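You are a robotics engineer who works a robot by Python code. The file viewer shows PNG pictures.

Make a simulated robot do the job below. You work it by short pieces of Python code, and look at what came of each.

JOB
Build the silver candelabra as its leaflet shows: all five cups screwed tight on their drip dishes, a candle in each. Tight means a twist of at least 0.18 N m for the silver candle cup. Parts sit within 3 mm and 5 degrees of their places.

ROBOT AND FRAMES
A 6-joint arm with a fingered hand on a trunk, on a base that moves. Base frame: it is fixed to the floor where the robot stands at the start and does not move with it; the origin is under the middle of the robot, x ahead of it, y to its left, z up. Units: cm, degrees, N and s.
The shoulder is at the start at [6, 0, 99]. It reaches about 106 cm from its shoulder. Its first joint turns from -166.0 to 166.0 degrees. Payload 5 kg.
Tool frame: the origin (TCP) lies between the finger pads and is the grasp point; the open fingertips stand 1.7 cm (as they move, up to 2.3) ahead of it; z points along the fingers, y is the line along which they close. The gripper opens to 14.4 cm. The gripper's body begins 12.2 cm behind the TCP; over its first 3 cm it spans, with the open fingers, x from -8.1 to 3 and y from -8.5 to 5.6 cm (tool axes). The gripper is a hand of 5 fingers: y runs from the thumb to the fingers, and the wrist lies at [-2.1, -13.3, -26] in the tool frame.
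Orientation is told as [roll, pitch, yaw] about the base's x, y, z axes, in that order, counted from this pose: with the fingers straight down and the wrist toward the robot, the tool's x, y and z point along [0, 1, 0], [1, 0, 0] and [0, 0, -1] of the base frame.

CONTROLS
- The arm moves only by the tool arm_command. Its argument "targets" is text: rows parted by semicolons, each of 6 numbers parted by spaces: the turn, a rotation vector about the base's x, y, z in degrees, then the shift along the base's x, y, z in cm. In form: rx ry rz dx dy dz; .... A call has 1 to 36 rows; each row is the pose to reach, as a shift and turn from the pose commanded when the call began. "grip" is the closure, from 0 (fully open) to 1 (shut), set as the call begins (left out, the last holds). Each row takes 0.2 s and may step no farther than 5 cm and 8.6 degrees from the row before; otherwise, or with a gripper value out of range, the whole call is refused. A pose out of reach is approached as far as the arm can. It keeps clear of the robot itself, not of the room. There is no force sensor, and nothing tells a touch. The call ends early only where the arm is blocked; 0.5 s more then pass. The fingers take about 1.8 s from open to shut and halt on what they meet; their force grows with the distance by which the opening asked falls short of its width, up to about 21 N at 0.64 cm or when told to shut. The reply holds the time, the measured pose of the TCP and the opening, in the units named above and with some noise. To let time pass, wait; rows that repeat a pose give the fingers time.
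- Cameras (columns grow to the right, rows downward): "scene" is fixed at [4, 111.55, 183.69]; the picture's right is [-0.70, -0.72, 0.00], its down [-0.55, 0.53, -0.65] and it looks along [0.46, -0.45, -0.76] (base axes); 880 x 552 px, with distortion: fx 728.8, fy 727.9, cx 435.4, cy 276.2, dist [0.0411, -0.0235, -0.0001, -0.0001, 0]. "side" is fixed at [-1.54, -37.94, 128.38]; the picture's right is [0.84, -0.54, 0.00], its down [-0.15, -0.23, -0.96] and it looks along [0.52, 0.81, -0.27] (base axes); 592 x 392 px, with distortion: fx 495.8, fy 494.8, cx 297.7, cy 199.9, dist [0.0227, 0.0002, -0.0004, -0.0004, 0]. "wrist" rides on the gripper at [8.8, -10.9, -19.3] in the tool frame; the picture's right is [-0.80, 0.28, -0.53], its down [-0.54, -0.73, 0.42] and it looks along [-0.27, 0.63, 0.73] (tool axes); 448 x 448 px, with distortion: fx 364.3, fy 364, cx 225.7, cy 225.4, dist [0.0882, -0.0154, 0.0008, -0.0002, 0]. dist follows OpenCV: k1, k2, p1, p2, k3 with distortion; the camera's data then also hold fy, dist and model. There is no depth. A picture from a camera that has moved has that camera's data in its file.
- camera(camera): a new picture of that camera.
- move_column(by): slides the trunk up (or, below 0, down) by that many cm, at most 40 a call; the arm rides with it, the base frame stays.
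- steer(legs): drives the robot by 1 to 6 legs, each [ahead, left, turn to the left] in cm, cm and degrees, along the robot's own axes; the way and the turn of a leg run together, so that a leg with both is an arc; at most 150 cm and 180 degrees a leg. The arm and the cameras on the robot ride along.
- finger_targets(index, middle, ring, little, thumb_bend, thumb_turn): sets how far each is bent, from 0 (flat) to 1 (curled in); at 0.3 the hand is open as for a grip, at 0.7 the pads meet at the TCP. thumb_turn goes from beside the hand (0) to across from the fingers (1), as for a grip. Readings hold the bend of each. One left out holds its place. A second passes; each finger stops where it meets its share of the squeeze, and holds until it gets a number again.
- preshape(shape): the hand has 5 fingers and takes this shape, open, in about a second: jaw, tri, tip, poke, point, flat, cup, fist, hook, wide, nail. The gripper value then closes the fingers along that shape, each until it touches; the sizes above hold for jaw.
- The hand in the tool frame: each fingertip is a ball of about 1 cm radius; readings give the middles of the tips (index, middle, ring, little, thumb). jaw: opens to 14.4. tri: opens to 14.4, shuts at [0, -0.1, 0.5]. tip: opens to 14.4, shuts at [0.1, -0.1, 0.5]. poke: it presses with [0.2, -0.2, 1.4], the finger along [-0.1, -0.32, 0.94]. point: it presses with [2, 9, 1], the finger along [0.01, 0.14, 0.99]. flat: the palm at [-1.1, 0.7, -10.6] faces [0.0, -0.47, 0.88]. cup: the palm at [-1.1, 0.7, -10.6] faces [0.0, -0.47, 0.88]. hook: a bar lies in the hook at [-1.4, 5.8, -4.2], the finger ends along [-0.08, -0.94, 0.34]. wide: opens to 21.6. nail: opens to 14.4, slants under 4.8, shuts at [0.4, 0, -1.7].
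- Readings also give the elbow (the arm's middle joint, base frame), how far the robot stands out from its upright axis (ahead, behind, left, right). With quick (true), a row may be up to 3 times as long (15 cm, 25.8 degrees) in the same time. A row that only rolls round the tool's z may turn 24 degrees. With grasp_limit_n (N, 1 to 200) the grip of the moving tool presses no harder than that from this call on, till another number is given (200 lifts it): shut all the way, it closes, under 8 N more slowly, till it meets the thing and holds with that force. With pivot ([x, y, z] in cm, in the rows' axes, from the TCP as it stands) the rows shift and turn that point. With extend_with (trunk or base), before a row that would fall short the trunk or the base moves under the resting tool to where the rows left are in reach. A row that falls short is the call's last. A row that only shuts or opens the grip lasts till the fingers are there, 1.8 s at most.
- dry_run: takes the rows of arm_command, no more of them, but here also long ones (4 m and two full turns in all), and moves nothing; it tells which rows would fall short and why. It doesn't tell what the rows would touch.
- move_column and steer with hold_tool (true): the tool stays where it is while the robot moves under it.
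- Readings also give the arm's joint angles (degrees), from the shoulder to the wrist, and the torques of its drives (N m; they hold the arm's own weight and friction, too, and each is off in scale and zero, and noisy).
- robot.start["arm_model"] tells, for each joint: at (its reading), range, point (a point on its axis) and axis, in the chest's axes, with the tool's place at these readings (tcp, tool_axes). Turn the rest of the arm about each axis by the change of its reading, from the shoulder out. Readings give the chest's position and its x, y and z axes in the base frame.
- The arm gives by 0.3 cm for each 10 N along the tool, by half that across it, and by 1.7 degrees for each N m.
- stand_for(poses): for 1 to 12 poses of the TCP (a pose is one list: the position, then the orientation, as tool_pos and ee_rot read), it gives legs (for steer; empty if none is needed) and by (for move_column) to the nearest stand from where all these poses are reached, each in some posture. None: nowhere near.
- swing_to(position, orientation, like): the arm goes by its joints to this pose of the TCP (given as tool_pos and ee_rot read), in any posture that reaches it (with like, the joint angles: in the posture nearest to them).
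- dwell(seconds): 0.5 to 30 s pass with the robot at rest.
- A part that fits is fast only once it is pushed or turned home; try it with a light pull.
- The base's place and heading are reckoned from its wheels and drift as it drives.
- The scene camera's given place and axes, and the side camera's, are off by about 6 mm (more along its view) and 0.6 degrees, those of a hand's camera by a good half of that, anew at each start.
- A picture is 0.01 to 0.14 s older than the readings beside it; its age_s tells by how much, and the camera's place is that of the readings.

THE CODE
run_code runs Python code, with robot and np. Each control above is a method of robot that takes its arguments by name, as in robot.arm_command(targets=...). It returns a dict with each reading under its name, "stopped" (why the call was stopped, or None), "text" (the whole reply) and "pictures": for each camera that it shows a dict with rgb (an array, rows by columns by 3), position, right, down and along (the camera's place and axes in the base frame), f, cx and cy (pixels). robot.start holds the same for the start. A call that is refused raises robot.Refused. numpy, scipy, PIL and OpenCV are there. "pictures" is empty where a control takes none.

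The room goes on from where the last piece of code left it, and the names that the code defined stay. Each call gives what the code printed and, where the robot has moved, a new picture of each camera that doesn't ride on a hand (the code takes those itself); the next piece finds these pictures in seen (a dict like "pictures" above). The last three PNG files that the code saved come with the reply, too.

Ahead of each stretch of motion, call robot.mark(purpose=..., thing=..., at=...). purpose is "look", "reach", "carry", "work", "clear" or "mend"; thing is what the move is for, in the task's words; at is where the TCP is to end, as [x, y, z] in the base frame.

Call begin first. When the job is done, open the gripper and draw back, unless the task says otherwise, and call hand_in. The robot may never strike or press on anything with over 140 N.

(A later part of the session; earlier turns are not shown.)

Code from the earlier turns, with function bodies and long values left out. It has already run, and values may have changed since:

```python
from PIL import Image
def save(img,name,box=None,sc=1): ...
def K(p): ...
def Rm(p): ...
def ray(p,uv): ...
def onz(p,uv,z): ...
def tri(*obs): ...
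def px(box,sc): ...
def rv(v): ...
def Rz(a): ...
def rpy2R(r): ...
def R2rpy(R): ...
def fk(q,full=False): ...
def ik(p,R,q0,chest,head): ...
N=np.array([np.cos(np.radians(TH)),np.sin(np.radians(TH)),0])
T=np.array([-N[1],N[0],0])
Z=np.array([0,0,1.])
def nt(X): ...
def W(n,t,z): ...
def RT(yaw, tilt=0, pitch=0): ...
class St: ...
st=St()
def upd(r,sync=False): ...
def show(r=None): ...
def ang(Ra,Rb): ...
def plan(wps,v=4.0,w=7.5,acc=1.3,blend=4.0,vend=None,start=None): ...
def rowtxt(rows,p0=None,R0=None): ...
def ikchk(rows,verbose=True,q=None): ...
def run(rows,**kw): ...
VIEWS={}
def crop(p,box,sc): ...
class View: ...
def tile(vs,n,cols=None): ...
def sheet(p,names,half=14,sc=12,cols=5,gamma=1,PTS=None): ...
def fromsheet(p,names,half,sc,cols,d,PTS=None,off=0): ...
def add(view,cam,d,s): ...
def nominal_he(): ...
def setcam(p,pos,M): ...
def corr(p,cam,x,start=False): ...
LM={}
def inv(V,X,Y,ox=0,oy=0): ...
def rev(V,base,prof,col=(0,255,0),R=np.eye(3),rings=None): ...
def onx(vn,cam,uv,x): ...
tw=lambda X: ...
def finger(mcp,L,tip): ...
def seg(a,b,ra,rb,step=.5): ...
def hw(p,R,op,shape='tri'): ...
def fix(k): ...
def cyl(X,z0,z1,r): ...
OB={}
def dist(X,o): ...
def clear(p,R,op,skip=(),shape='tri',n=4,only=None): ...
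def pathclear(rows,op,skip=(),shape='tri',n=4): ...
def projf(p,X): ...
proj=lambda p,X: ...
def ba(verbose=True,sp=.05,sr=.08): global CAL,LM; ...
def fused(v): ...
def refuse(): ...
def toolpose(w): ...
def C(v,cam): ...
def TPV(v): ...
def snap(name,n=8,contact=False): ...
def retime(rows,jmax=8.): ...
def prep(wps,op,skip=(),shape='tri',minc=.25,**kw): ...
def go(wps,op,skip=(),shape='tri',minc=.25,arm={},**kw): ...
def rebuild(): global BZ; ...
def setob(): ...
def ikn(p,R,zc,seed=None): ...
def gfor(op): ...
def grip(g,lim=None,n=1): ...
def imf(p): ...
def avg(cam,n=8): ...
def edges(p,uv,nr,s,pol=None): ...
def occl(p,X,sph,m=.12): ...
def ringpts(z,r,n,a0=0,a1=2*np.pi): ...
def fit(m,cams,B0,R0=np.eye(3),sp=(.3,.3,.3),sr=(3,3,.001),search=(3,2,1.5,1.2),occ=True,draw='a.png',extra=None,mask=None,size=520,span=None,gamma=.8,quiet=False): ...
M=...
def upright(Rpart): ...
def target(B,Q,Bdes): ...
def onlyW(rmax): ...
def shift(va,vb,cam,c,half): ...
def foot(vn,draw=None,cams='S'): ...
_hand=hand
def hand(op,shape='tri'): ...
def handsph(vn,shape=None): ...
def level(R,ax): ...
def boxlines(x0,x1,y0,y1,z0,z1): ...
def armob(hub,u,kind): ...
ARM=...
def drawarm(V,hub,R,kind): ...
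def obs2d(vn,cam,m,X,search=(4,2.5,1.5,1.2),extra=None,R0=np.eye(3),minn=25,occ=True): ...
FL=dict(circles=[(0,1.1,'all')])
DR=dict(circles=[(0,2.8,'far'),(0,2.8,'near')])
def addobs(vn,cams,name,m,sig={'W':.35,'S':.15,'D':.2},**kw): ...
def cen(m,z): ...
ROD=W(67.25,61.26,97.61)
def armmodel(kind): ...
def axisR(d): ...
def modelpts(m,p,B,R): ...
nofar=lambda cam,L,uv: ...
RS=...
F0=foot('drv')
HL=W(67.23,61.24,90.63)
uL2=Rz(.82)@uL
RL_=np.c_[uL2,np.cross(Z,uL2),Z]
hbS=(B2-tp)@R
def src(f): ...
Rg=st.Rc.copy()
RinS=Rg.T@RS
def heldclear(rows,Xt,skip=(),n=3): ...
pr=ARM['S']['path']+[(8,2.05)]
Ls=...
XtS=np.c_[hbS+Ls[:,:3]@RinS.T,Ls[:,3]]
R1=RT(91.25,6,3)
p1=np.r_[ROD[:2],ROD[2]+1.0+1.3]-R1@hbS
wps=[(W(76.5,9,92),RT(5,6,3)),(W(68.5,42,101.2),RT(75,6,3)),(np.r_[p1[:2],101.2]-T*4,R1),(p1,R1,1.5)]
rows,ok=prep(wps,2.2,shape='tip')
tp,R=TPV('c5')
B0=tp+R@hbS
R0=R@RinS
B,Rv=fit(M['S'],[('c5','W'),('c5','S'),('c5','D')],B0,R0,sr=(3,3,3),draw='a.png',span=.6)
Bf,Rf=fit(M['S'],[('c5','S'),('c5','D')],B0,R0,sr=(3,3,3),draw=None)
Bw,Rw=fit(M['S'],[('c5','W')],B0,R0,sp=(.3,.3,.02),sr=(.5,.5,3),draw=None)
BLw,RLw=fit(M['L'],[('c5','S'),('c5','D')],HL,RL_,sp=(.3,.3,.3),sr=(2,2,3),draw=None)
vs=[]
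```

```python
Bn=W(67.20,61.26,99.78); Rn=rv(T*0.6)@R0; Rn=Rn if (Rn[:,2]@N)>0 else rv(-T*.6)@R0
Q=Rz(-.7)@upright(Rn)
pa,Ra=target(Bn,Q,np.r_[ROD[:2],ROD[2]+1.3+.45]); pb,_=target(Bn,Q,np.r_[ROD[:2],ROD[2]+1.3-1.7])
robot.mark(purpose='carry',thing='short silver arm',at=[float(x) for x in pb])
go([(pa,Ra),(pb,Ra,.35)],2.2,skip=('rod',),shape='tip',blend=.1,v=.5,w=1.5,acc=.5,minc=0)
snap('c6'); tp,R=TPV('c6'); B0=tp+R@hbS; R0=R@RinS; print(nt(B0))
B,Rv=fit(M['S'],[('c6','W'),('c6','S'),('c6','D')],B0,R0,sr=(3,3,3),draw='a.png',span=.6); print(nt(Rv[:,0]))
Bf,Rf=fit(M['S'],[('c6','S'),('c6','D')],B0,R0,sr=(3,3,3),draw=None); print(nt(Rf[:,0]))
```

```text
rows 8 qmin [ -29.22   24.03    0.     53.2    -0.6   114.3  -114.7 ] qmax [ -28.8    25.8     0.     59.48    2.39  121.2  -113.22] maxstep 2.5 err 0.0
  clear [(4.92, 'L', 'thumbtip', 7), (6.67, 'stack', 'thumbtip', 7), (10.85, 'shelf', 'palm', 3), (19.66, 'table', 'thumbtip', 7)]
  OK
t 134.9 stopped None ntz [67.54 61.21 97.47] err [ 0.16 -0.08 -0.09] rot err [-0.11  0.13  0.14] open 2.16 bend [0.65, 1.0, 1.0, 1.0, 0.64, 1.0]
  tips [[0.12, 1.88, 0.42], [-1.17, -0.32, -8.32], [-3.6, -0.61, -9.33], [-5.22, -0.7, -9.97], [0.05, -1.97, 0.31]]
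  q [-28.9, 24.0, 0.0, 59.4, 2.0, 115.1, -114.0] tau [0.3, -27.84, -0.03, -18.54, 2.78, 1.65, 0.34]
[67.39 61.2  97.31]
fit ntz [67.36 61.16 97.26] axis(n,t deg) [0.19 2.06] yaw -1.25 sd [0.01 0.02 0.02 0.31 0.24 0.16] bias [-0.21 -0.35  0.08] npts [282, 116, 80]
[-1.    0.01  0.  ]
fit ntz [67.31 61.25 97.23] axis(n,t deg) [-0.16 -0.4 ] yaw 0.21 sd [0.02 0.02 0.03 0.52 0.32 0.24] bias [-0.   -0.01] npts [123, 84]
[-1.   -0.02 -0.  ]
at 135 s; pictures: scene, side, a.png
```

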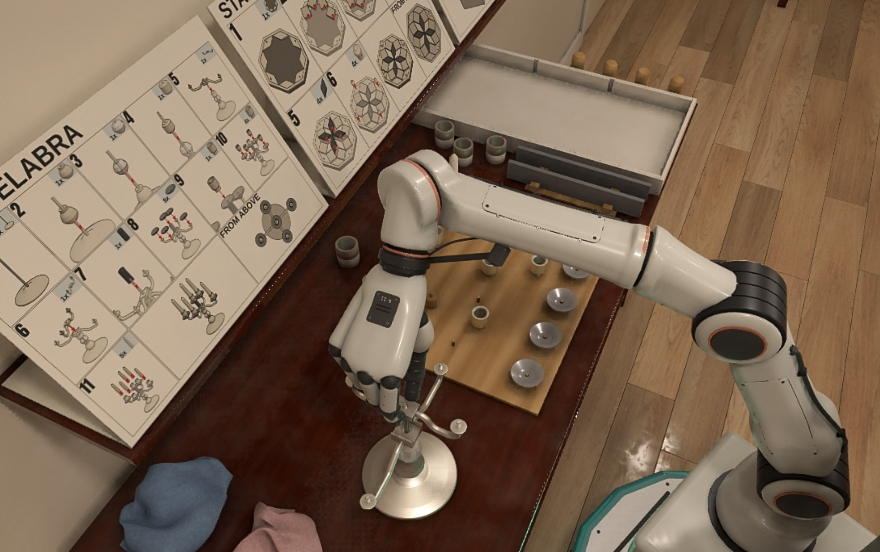

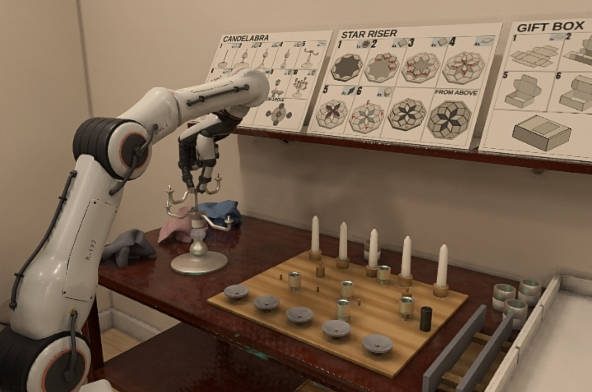

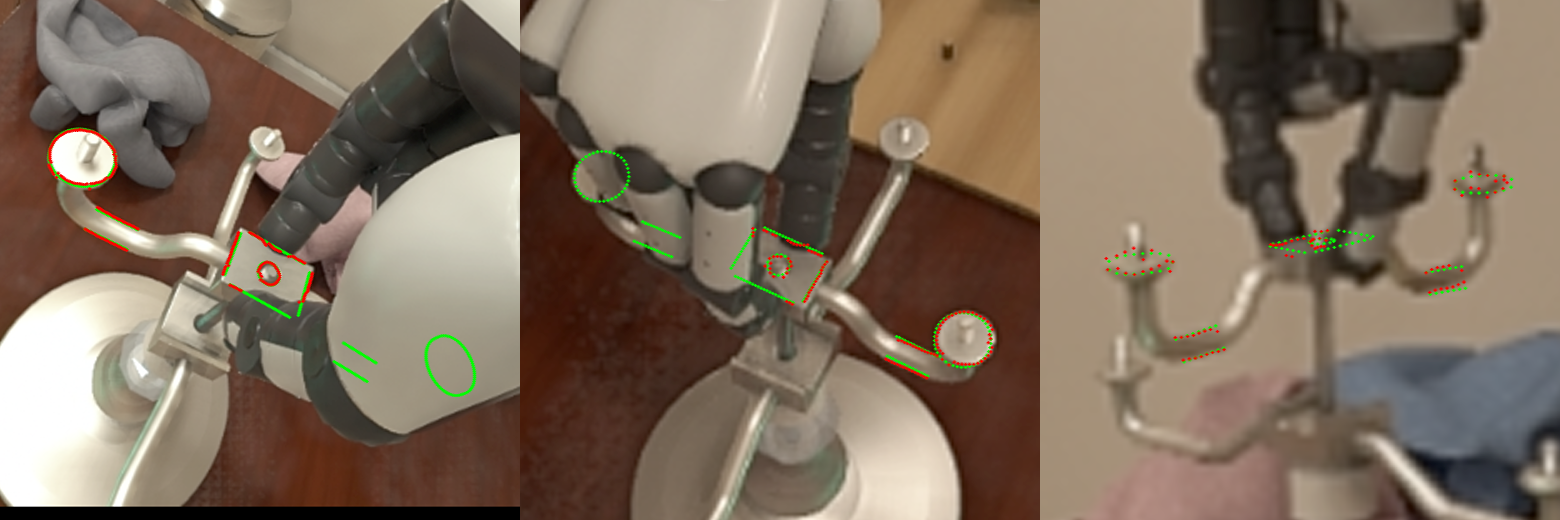

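```python
pd=st.pc-N*.12+T*.03; pd[2]=92.62
robot.mark(purpose='carry',thing='short silver arm',at=[float(x) for x in pd])
go([(np.r_[pd[:2],95.8],st.Rc),(np.r_[pd[:2],93.4],st.Rc),(pd,st.Rc,.3)],2.2,skip=('rod','L'),shape='tip',blend=.3,v=1.1,w=1.5,acc=.5,minc=0)
snap('c7'); tp,R=TPV('c7'); B0=tp+R@hbS; R0=R@RinS; print(nt(B0))
B,Rv=fit(M['S'],[('c7','W'),('c7','S'),('c7','D')],B0,R0,sr=(3,3,3),draw='a.png',span=.6); print(nt(Rv[:,0]))
Bf,Rf=fit(M['S'],[('c7','S'),('c7','D')],B0,R0,sr=(3,3,3),draw=None); print(nt(Rf[:,0]))
vs=[View(C('c7',c),center=proj(C('c7',c),HL+Z*1),half=h,sc=sc,gamma=.8) for c,h,sc in(('W',50,6),('S',25,12),('D',25,12))]
tile(vs,'b.png')
```

```text
rows 8 qmin [ -29.26   22.38    0.     59.4     2.    105.96 -114.02] qmax [ -28.9    24.      0.     68.77    6.56  115.1  -113.35] maxstep 2.0 err 0.01
  clear [(1.76, 'stack', 'thumbtip', 7), (10.88, 'shelf', 'palm', 0), (14.73, 'table', 'thumbtip', 7), (20.94, 'board', 'thumbtip', 7)]
  OK
t 136.9 stopped None ntz [67.29 61.09 92.52] err [ 0.04 -0.22 -0.1 ] rot err [-0.11  0.13  0.14] open 2.11 bend [0.64, 1.0, 1.0, 1.0, 0.64, 1.0]
  tips [[0.12, 1.88, 0.42], [-1.17, -0.32, -8.32], [-3.6, -0.61, -9.33], [-5.22, -0.7, -9.97], [-0.06, -2.05, 0.27]]
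  q [-28.8, 22.2, 0.0, 68.8, 6.3, 106.7, -114.8] tau [0.55, -27.78, -0.04, -17.71, 2.58, 2.06, 0.38]
[67.25 61.17 92.38]
fit ntz [67.27 61.11 92.36] axis(n,t deg) [-1.24  2.65] yaw -0.65 sd [0.01 0.02 0.02 0.27 0.25 0.18] bias [-0.36 -0.3   0.18] npts [263, 96, 78]
[-1.   -0.   -0.02]
fit ntz [67.16 61.22 92.3 ] axis(n,t deg) [-0.78  0.31] yaw 0.74 sd [0.02 0.03 0.03 0.51 0.3  0.26] bias [-0.15  0.14] npts [111, 80]
[-1.   -0.02 -0.01]
at 137 s; pictures: scene, side, a.png, b.png
```

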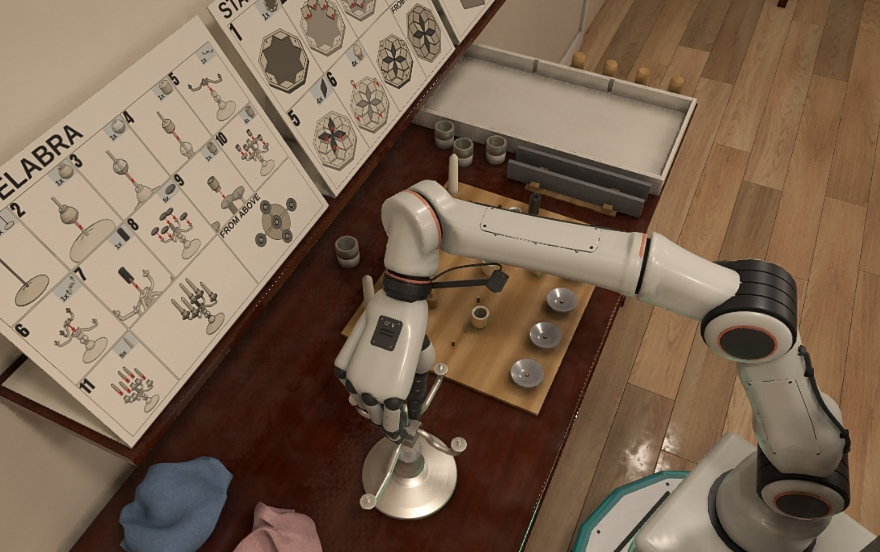

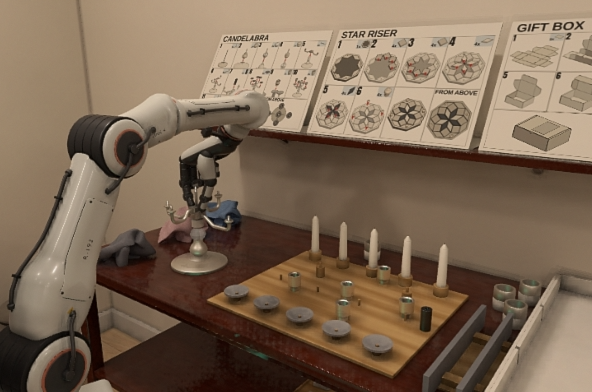

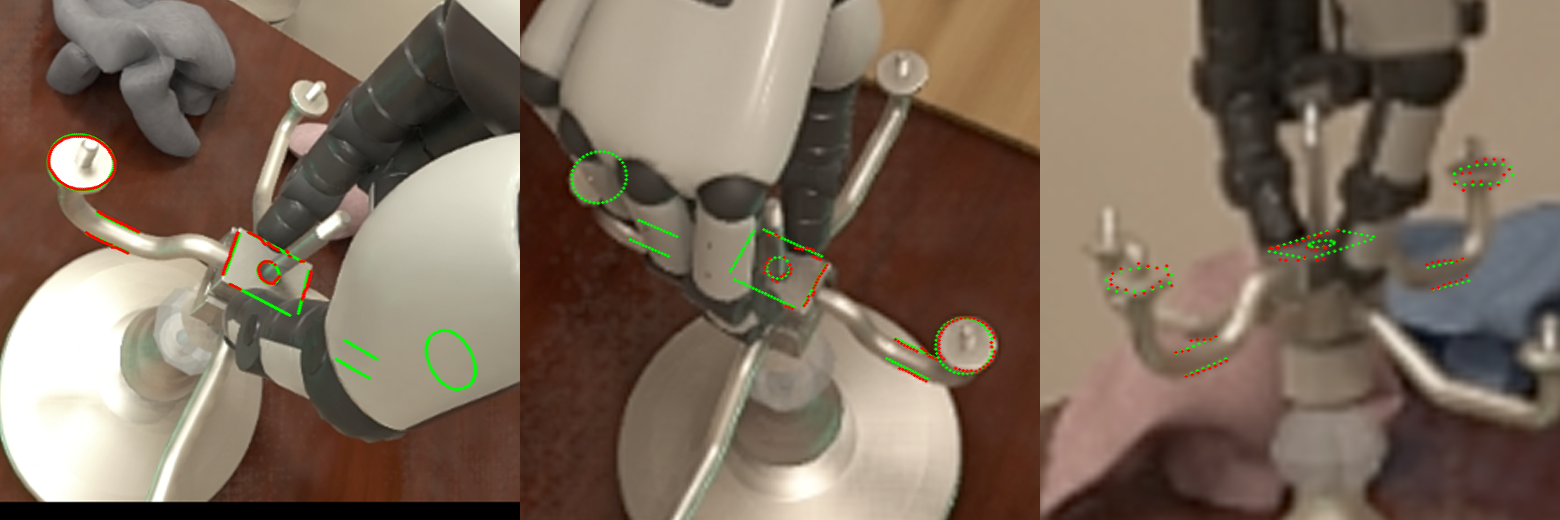

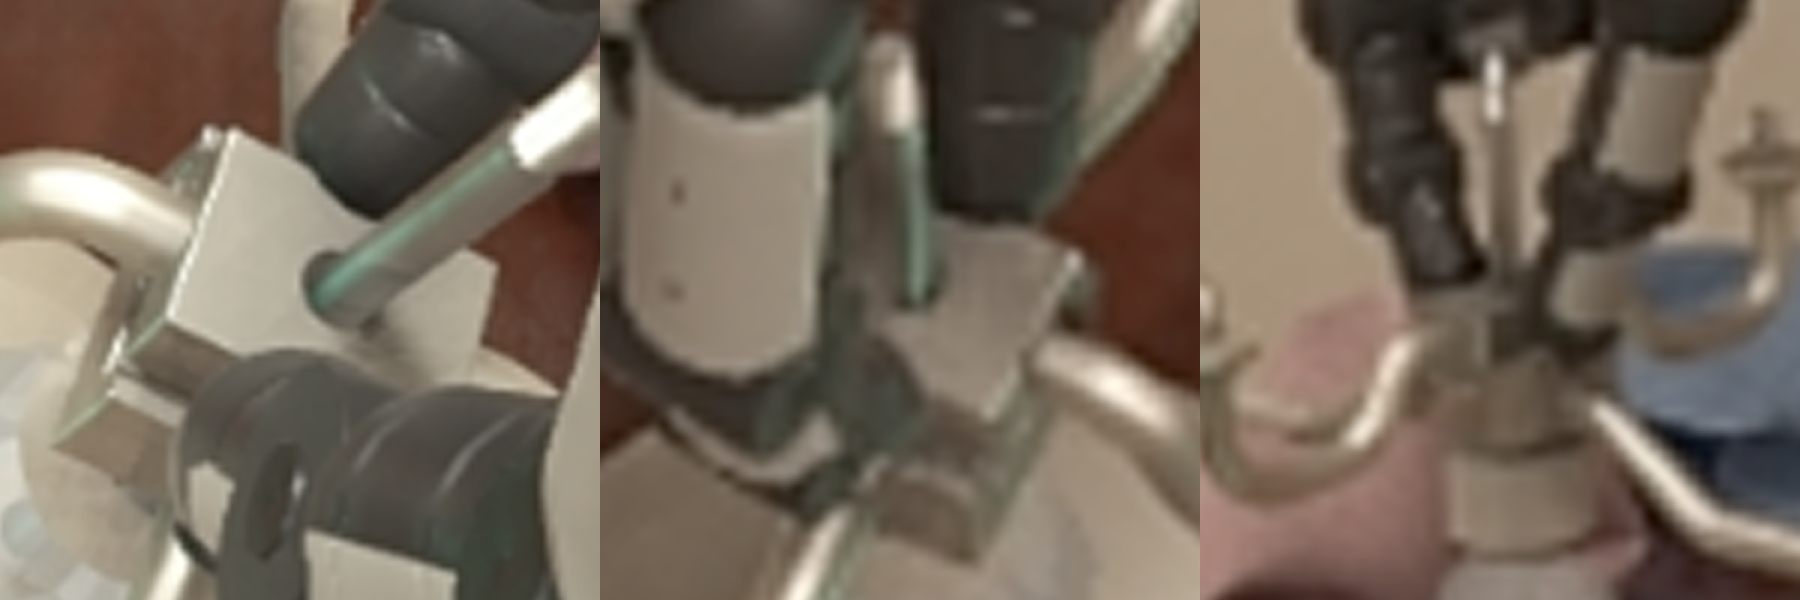

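```python
robot.mark(purpose='clear',thing='short silver arm',at=[float(x) for x in st.pc+Z*.6])
run([(st.pc+Z*.05,st.Rc),(st.pc+Z*.1,st.Rc),(st.pc+Z*.5,st.Rc),(st.pc+Z*1.2,st.Rc),(st.pc+Z*2,st.Rc)],grip=gfor(5.0))
snap('c8'); RS_=Rz(90)@RL_
B0=HL+Z*1.3
B,Rv=fit(M['S'],[('c8','W'),('c8','S'),('c8','D')],B0,RS_,sr=(3,3,3),draw='a.png',span=.6); print(nt(Rv[:,0]))
Bf,Rf=fit(M['S'],[('c8','S'),('c8','D')],B0,RS_,sr=(3,3,3),draw=None); print(nt(Rf[:,0]))
vs=[View(C('c8',c),center=proj(C('c8',c),HL+Z*1),half=h,sc=sc,gamma=.8) for c,h,sc in(('W',50,6),('S',25,12),('D',25,12))]
tile(vs,'b.png')
```

```text
t 139.4 stopped None ntz [67.21 61.29 94.61] err [-0.05 -0.02 -0.01] rot err [-0.11  0.13  0.24] open 5.11 bend [0.56, 0.93, 0.95, 0.96, 0.55, 1.0]
  tips [[0.0, 3.46, 0.57], [-1.23, -0.6, -6.65], [-3.51, -1.01, -7.79], [-5.23, -1.26, -8.81], [0.03, -3.57, 0.4]]
  q [-28.9, 22.5, 0.0, 65.5, 4.7, 109.8, -114.4] tau [1.13, -26.39, -0.13, -18.31, 2.4, 1.51, 0.23]
fit ntz [67.28 61.18 91.81] axis(n,t deg) [0.81 1.2 ] yaw 0.15 sd [0.01 0.01 0.02 0.27 0.23 0.14] bias [-0.18 -0.23  0.08] npts [287, 141, 99]
[-1.   -0.02  0.01]
fit ntz [67.23 61.2  91.74] axis(n,t deg) [ 0.25 -0.91] yaw 1.28 sd [0.02 0.02 0.03 0.52 0.32 0.2 ] bias [-0.08 -0.14] npts [139, 98]
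[-1.   -0.04  0.  ]
at 139 s; pictures: scene, side, a.png, b.png
```

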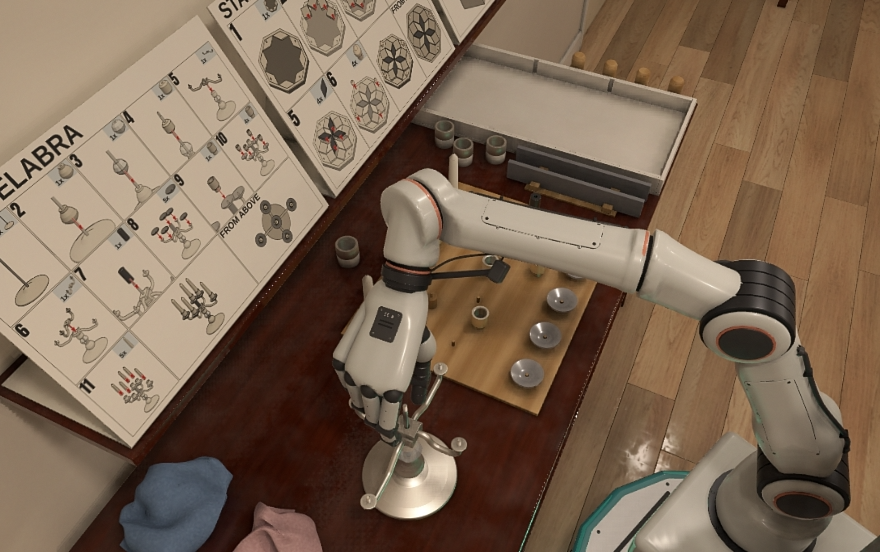

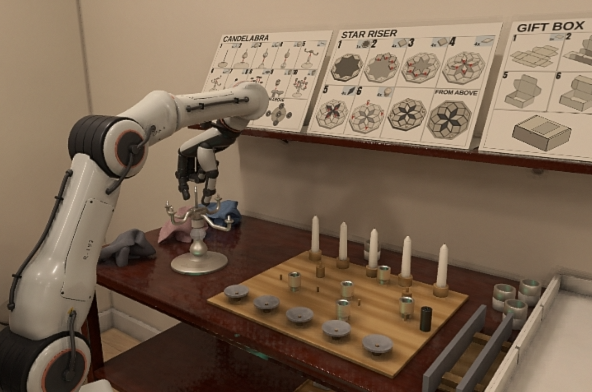

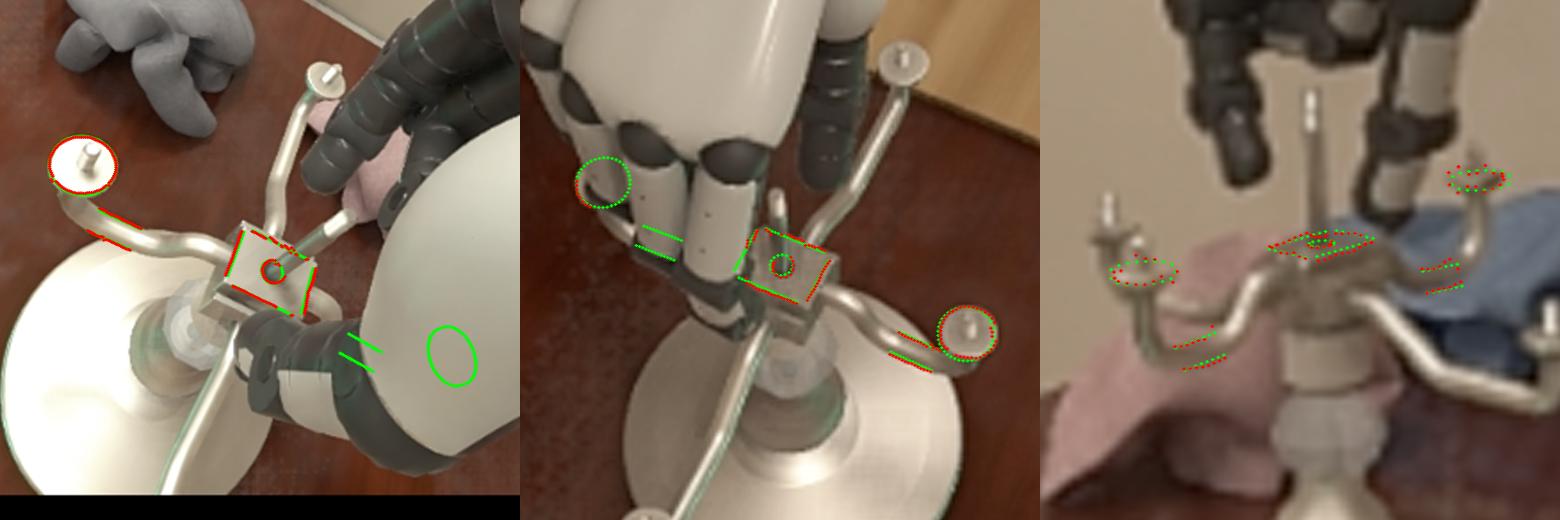

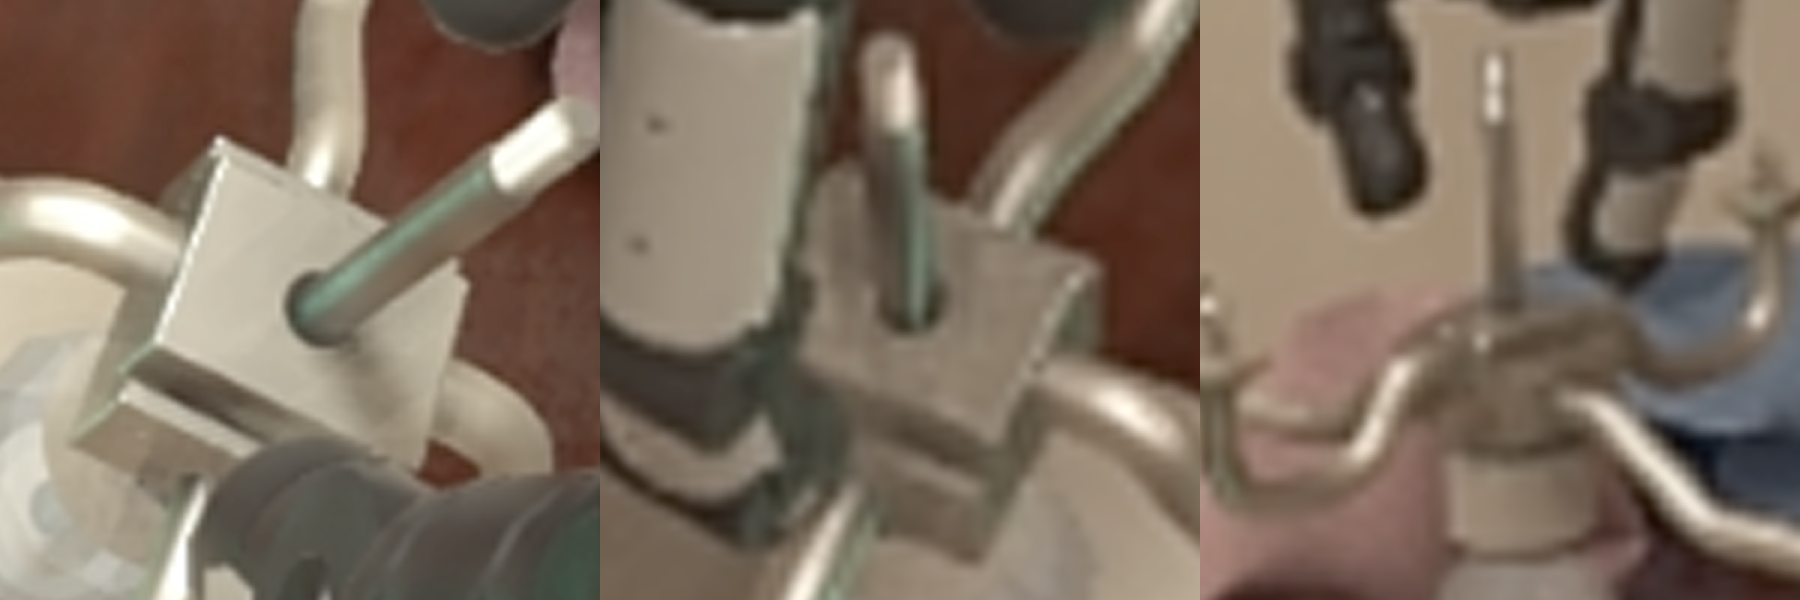

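```python
HS=W(67.23,61.22,91.78); uS2=Rz(90.6)@uL2; RS_=Rz(90.6)@RL_
OB['S']=armob(HS,uS2,'S')
for k,v in VIEWS.items():
    r=v['r']; print(k,nt(v['p']),r['opening'],r['fingertips'][:2],r['fingertips'][4])
print(OB['rack'],OB['sleeve'],OB['shelf'],OB['stack'])
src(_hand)
```

```text
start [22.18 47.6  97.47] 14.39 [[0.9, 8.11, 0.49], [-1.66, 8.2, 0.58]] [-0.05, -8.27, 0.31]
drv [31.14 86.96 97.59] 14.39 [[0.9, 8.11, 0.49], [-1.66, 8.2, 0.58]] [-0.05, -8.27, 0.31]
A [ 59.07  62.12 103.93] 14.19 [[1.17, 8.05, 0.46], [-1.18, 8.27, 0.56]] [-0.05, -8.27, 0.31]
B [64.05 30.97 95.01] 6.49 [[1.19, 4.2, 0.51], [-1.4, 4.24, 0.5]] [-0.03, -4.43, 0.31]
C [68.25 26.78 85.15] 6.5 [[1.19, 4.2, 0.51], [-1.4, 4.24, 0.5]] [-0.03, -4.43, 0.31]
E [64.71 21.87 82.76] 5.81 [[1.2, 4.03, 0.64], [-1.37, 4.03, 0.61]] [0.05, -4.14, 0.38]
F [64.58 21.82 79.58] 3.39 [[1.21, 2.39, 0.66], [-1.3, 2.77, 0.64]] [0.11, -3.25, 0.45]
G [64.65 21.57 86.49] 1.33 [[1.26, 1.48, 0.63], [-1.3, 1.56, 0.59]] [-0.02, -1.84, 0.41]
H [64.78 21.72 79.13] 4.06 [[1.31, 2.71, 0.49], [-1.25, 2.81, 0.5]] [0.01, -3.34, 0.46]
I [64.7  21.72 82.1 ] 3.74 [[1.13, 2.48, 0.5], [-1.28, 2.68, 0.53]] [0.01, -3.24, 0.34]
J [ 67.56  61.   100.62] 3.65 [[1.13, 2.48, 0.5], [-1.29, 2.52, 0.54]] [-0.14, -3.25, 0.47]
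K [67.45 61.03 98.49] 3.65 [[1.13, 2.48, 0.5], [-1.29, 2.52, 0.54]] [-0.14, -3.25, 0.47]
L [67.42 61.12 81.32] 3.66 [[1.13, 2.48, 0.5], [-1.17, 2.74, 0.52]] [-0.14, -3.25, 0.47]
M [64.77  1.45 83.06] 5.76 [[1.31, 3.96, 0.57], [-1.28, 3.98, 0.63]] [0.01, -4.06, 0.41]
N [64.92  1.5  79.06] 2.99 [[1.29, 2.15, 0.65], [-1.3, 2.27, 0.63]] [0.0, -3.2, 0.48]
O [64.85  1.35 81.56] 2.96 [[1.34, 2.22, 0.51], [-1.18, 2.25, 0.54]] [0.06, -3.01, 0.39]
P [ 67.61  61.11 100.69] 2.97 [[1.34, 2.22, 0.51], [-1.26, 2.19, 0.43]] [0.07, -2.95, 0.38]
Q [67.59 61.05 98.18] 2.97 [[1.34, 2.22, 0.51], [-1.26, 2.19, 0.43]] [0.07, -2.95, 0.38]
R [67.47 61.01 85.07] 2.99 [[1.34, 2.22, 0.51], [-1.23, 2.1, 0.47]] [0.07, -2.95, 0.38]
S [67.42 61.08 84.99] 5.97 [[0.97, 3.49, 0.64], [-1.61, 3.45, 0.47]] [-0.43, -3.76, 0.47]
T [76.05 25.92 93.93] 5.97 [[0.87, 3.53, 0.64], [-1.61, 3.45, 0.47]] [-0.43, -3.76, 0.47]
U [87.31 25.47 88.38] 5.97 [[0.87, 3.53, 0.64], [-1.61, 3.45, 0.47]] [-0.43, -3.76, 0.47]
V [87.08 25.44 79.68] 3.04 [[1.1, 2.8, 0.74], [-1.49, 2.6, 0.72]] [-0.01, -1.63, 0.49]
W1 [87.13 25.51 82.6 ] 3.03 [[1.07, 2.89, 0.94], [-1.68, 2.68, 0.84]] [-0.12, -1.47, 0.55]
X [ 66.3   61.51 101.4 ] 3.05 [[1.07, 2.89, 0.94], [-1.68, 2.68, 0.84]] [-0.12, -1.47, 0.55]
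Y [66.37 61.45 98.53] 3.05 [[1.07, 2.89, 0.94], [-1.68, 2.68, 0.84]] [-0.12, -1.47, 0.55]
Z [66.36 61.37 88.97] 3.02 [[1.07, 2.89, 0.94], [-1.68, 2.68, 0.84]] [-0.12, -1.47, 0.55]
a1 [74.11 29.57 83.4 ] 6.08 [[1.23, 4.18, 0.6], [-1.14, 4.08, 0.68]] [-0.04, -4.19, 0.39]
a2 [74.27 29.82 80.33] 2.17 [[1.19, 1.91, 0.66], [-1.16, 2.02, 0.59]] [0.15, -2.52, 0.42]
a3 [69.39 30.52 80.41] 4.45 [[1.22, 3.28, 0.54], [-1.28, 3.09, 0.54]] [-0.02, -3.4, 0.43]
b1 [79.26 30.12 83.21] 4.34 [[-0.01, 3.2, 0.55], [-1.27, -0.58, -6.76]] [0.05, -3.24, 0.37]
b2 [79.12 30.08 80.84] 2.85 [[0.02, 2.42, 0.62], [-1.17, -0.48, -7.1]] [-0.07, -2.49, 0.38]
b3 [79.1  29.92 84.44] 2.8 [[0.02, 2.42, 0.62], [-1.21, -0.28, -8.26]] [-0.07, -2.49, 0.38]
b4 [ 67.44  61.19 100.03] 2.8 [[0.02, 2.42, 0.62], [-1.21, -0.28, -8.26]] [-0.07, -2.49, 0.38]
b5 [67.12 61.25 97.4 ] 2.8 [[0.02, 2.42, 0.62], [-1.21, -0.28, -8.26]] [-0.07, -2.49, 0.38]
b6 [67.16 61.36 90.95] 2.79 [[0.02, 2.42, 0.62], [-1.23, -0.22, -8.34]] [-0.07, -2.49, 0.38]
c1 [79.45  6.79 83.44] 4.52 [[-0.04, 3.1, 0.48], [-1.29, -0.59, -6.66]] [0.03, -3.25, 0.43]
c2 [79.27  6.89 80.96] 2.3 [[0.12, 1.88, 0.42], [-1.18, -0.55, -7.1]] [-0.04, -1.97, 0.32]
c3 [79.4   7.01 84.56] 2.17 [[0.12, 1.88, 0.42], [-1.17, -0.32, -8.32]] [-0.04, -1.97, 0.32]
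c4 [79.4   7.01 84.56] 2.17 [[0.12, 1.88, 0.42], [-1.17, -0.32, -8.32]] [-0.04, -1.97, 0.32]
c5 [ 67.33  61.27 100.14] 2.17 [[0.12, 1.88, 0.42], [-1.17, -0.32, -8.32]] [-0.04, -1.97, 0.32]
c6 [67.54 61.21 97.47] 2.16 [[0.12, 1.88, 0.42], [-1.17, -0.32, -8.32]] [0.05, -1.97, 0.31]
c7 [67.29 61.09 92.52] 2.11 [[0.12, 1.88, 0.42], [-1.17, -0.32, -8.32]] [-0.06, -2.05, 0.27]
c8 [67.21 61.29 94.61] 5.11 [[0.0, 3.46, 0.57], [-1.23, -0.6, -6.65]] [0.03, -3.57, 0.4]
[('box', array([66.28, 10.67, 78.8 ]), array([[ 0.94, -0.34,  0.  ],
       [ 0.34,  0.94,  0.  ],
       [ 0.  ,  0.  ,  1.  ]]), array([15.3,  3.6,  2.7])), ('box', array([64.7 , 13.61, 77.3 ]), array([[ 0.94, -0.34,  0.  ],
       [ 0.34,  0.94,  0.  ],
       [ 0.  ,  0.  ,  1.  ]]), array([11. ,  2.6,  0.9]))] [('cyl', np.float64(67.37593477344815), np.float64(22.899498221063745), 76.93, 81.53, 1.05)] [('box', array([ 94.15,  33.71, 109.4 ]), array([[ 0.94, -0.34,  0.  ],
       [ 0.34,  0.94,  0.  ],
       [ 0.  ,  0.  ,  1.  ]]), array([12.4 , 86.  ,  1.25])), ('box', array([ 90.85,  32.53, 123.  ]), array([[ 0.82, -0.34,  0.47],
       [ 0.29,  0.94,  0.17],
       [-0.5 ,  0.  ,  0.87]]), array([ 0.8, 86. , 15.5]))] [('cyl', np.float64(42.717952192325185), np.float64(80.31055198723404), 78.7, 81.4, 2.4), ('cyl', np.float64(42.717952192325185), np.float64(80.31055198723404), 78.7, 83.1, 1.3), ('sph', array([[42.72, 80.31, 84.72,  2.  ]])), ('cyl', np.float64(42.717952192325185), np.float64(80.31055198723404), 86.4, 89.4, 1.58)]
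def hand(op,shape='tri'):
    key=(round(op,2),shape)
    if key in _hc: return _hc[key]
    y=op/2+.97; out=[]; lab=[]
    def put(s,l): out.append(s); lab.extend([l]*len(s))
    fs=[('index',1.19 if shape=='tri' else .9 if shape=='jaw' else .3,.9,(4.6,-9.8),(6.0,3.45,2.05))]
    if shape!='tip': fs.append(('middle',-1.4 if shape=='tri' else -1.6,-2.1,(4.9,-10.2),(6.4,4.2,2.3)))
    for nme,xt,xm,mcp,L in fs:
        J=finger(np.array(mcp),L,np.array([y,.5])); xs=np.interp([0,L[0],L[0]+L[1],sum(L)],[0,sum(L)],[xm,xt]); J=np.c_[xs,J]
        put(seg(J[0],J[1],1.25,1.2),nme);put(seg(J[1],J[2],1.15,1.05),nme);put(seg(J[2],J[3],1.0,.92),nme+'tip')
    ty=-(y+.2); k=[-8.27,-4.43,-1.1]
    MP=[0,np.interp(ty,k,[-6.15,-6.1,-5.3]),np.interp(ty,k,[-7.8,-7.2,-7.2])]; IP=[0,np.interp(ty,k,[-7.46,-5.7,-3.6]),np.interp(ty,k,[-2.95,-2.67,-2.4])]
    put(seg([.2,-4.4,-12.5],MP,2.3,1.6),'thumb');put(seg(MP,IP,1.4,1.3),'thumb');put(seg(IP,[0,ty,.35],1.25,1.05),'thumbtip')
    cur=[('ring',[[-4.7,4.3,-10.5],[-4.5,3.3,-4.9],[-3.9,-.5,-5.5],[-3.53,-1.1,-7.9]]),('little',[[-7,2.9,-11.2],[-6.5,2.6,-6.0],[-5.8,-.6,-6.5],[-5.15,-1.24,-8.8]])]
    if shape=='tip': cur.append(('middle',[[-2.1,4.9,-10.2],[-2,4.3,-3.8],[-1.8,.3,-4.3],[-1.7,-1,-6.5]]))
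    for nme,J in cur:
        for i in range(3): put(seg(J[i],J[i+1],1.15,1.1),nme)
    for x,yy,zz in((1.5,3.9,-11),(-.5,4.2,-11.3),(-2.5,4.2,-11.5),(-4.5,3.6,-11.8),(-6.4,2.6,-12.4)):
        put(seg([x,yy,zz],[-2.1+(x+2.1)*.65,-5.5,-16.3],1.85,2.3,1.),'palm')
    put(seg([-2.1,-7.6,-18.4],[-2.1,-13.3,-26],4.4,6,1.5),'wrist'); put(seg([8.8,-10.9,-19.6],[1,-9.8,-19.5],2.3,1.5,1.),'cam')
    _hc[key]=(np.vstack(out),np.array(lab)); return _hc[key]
at 139 s; pictures: none, as the robot has not moved
```

```python
SL=LM['sleeve'].copy(); print(nt(SL))
Rg=RT(0,0,0); pg=np.r_[SL[:2],SL[2]-.75]
print(clear(pg,Rg,4.2,skip=('sleeve',)), ikn(pg,Rg,83.3))
pp=pg+Z*10+T*3
print(clear(pp,Rg,14.2))
wps=[(st.pc+Z*6.8,st.Rc),(W(68,45,101.5),RT(65,4,2)),(W(70.5,10,94),RT(8,0,0)),(pp,Rg)]
rows,ok=prep(wps,5.1,shape='tip',minc=0,blend=3)
print(pathclear(rows[:8],5.1,shape='tip'))
if ok:
    robot.mark(purpose='reach',thing='black sleeve',at=[float(x) for x in pg])
    run(rows); upd(robot.preshape(shape='tri')); show(); snap('d1')
    M['sleeve']=dict(circles=[(4.5,1.0,'all')],hulls=[dict(prof=[(0,1.0),(4.5,1.0)],keep=(.1,4.4))])
    print(M['cup'],M['collar'],M['candle'],DR,FL)
    vs=[]
    for c,h,sc in(('W',60,5),('S',25,12),('D',25,12)):
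        V=View(C('d1',c),center=proj(C('d1',c),SL-Z*2.2),half=h,sc=sc,gamma=.6)
        V.circ(SL,1.0);V.circ(SL,.4);V.circ(SL-Z*4.5,1.0); vs.append(V)
    tile(vs,'a.png'); Image.fromarray(VIEWS['d1']['W']['rgb']).resize((896,896),Image.LANCZOS).save('c.png')
```

```text
[71.15 -1.15 81.48]
[(1.8, 'cupD', 'indextip'), (2.38, 'board', 'middletip'), (2.93, 'table', 'middletip'), (3.43, 'rack', 'middletip')] [ 23.35  25.03   0.    80.03  16.1   59.33 -74.32]
[(6.67, 'k5', 'middle'), (9.45, 'cupD', 'indextip'), (10.25, 'd5', 'thumbtip'), (10.34, 'k4', 'indextip')]
rows 20 qmin [ -29.26    8.69    0.     54.28   -0.02   70.75 -114.4 ] qmax [ 21.01  24.74   0.    79.09   7.5  119.03 -68.33] maxstep 5.4 err 0.01
  clear [(1.58, 'rod', 'middle', 0), (2.96, 'S', 'thumbtip', 0), (3.25, 'L', 'thumbtip', 0), (4.86, 'stack', 'thumbtip', 0)]
  OK
[(1.58, 'rod', 'middle', 0), (2.96, 'S', 'thumbtip', 0), (3.25, 'L', 'thumbtip', 0), (4.86, 'stack', 'thumbtip', 0)]
t 143.9 stopped None ntz [71.19  1.49 90.76] err [ 0.04 -0.36  0.03] rot err [0.4 0.1 0.1] open 5.11 bend [0.56, 0.93, 0.95, 0.96, 0.55, 1.0]
  tips [[0.0, 3.46, 0.57], [-1.23, -0.6, -6.65], [-3.51, -1.01, -7.79], [-5.23, -1.26, -8.81], [0.03, -3.57, 0.4]]
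  q [21.7, 21.4, 0.0, 71.2, 7.4, 72.0, -69.2] tau [-0.07, -28.18, -0.03, -19.84, 1.69, -0.22, 0.34]
t 144.8 stopped None ntz [71.21  1.49 90.76] err [ 0.06 -0.35  0.03] rot err [0.2 0.  0.2] open 13.49 bend [0.31, 0.32, 0.95, 0.96, 0.33, 0.98]
  tips [[1.11, 7.89, 0.46], [-1.21, 7.84, 0.67], [-3.51, -1.01, -7.79], [-5.23, -1.26, -8.81], [0.07, -8.16, 0.22]]
  q [21.5, 21.3, 0.0, 71.4, 7.5, 71.7, -69.1] tau [0.83, -27.97, -0.08, -19.99, 1.71, -0.29, 0.26]
{'circles': [(3.85, 1.53, 'all'), (3.62, 1.05, 'far', 1)], 'hulls': [{'prof': [(1.3, 1.5), (3.85, 1.53)], 'keep': (1.0, 3.7)}]} {'circles': [(3.0, 0.39, 'all', 1), (2.42, 1.58, 'near')], 'hulls': [{'prof': [(0, 1.08), (0.5, 1.58), (2.42, 1.58), (3.0, 1.08)]}]} {'hulls': [{'prof': [(2.4, 1.01), (11, 0.86), (12.25, 0.18)], 'keep': (2.8, 12.1)}]} {'circles': [(0, 2.8, 'far'), (0, 2.8, 'near')]} {'circles': [(0, 1.1, 'all')]}
at 148 s; pictures: scene, side, a.png, c.png
```

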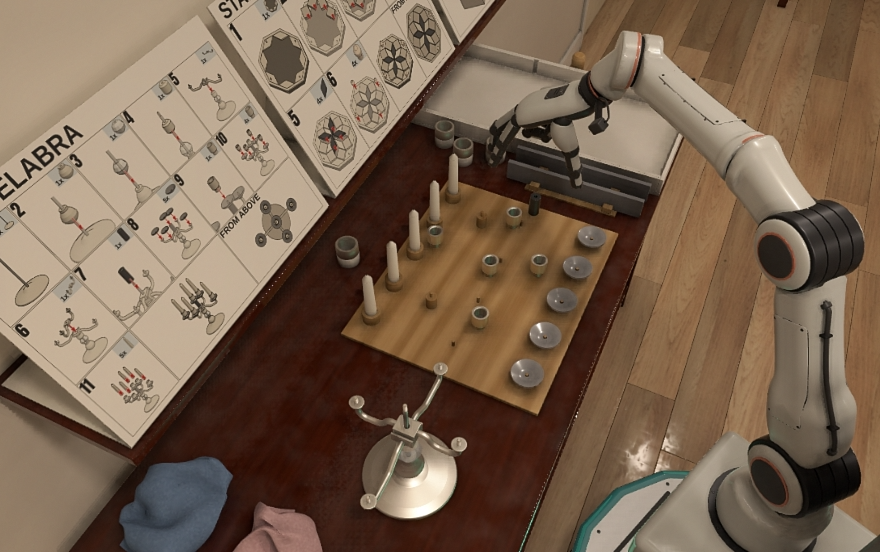

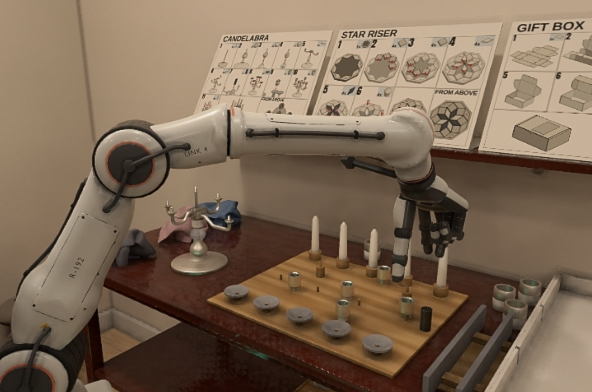

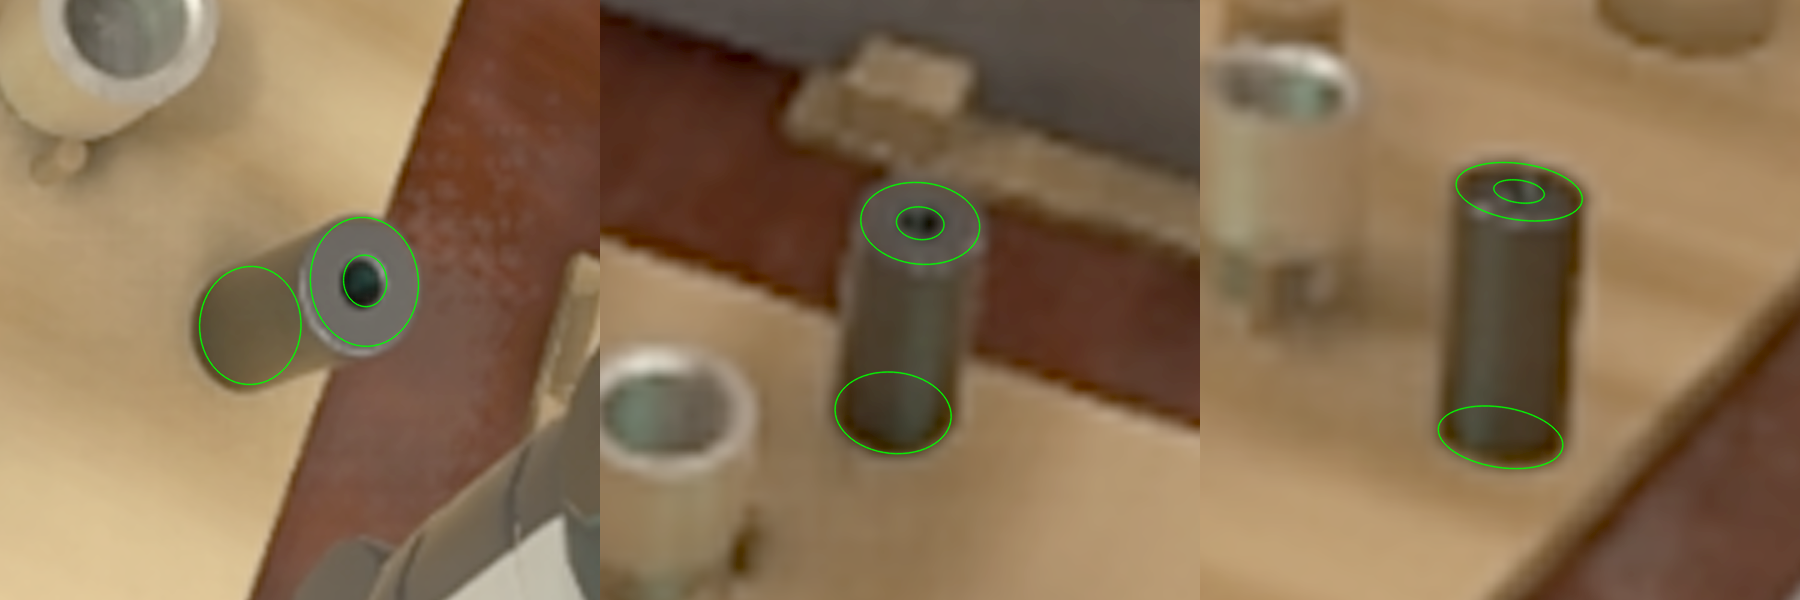

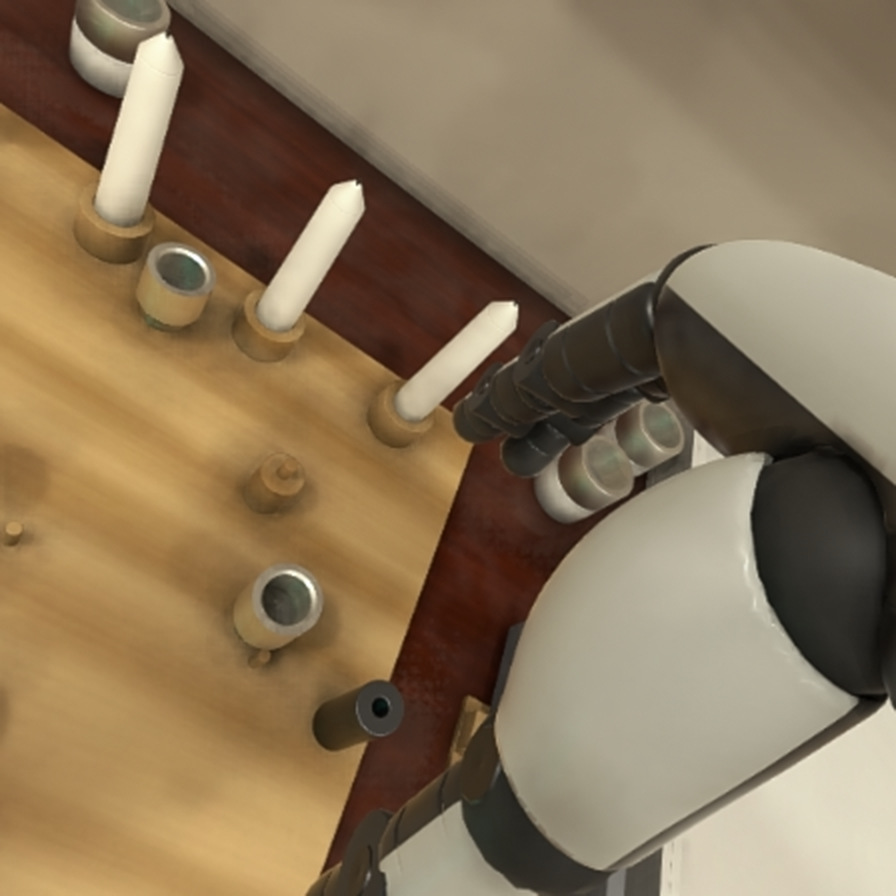

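```python
M['sleeve']=dict(circles=[(4.55,.42,'all'),(4.45,1.08,'far')],hulls=[dict(prof=[(0,1.0),(.1,1.08),(4.45,1.08),(4.55,1.0)])])
Bs,_=fit(M['sleeve'],[('d1','W'),('d1','S'),('d1','D')],np.r_[SL[:2],76.97],sr=(.01,.01,.001),draw='a.png',gamma=.6)
fit(M['sleeve'],[('d1','S'),('d1','D')],np.r_[SL[:2],76.97],sr=(.01,.01,.001),draw=None)
pg=np.r_[Bs[:2],76.97+3.55]
robot.mark(purpose='reach',thing='black sleeve',at=[float(x) for x in pg])
rows,ok=prep([(pg+Z*4.5+T*.15,Rg),(pg+T*.08,Rg,1.0)],6,skip=('sleeve',),v=1.6,blend=1.5); print(len(rows))
if ok: run(rows,grip=gfor(4.0)); snap('d2'); print(nt(TPV('d2')[0]))
fit(M['sleeve'],[('d2','W'),('d2','S'),('d2','D')],Bs,sr=(.01,.01,.001),draw='b.png',gamma=.6,span=1.2)
```

```text
fit ntz [71.12 -1.15 76.96] axis(n,t deg) [ 0. -0.] yaw -0.0 sd [0.02 0.01 0.03 0.01 0.01 0.  ] bias [ 0.14  0.05 -0.08] npts [148, 66, 75]
fit ntz [71.16 -1.18 76.99] axis(n,t deg) [ 0. -0.] yaw -0.0 sd [0.02 0.02 0.03 0.01 0.01 0.  ] bias [ 0.06 -0.09] npts [67, 72]
rows 10 qmin [ 21.45  20.63   0.    71.4    7.5   58.97 -74.46] qmax [ 23.35  24.9    0.    80.52  16.37  71.7  -69.02] maxstep 1.9 err 0.01
  clear [(1.94, 'cupD', 'indextip', 8), (2.17, 'board', 'middletip', 9), (2.72, 'table', 'middletip', 9), (3.41, 'rack', 'middletip', 9)]
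  OK
10
t 151.7 stopped None ntz [71.06 -1.21 80.35] err [-0.06 -0.15 -0.17] rot err [0.2 0.  0.2] open 3.94 bend [0.59, 0.59, 0.95, 0.96, 0.59, 1.0]
  tips [[1.22, 2.97, 0.49], [-1.31, 2.89, 0.61], [-3.49, -1.01, -7.87], [-5.07, -1.06, -8.81], [0.02, -3.11, 0.44]]
  q [23.6, 25.6, 0.0, 79.6, 16.4, 59.7, -74.9] tau [0.07, -29.71, -0.03, -19.39, 1.65, -0.14, 0.34]
[71.08 -1.14 80.43]
fit ntz [71.11 -1.06 77.01] axis(n,t deg) [ 0. -0.] yaw -0.0 sd [0.03 0.01 0.03 0.01 0.01 0.  ] bias [0.2  0.04 0.29] npts [191, 60, 41]
at 152 s; pictures: scene, side, a.png, b.png
```

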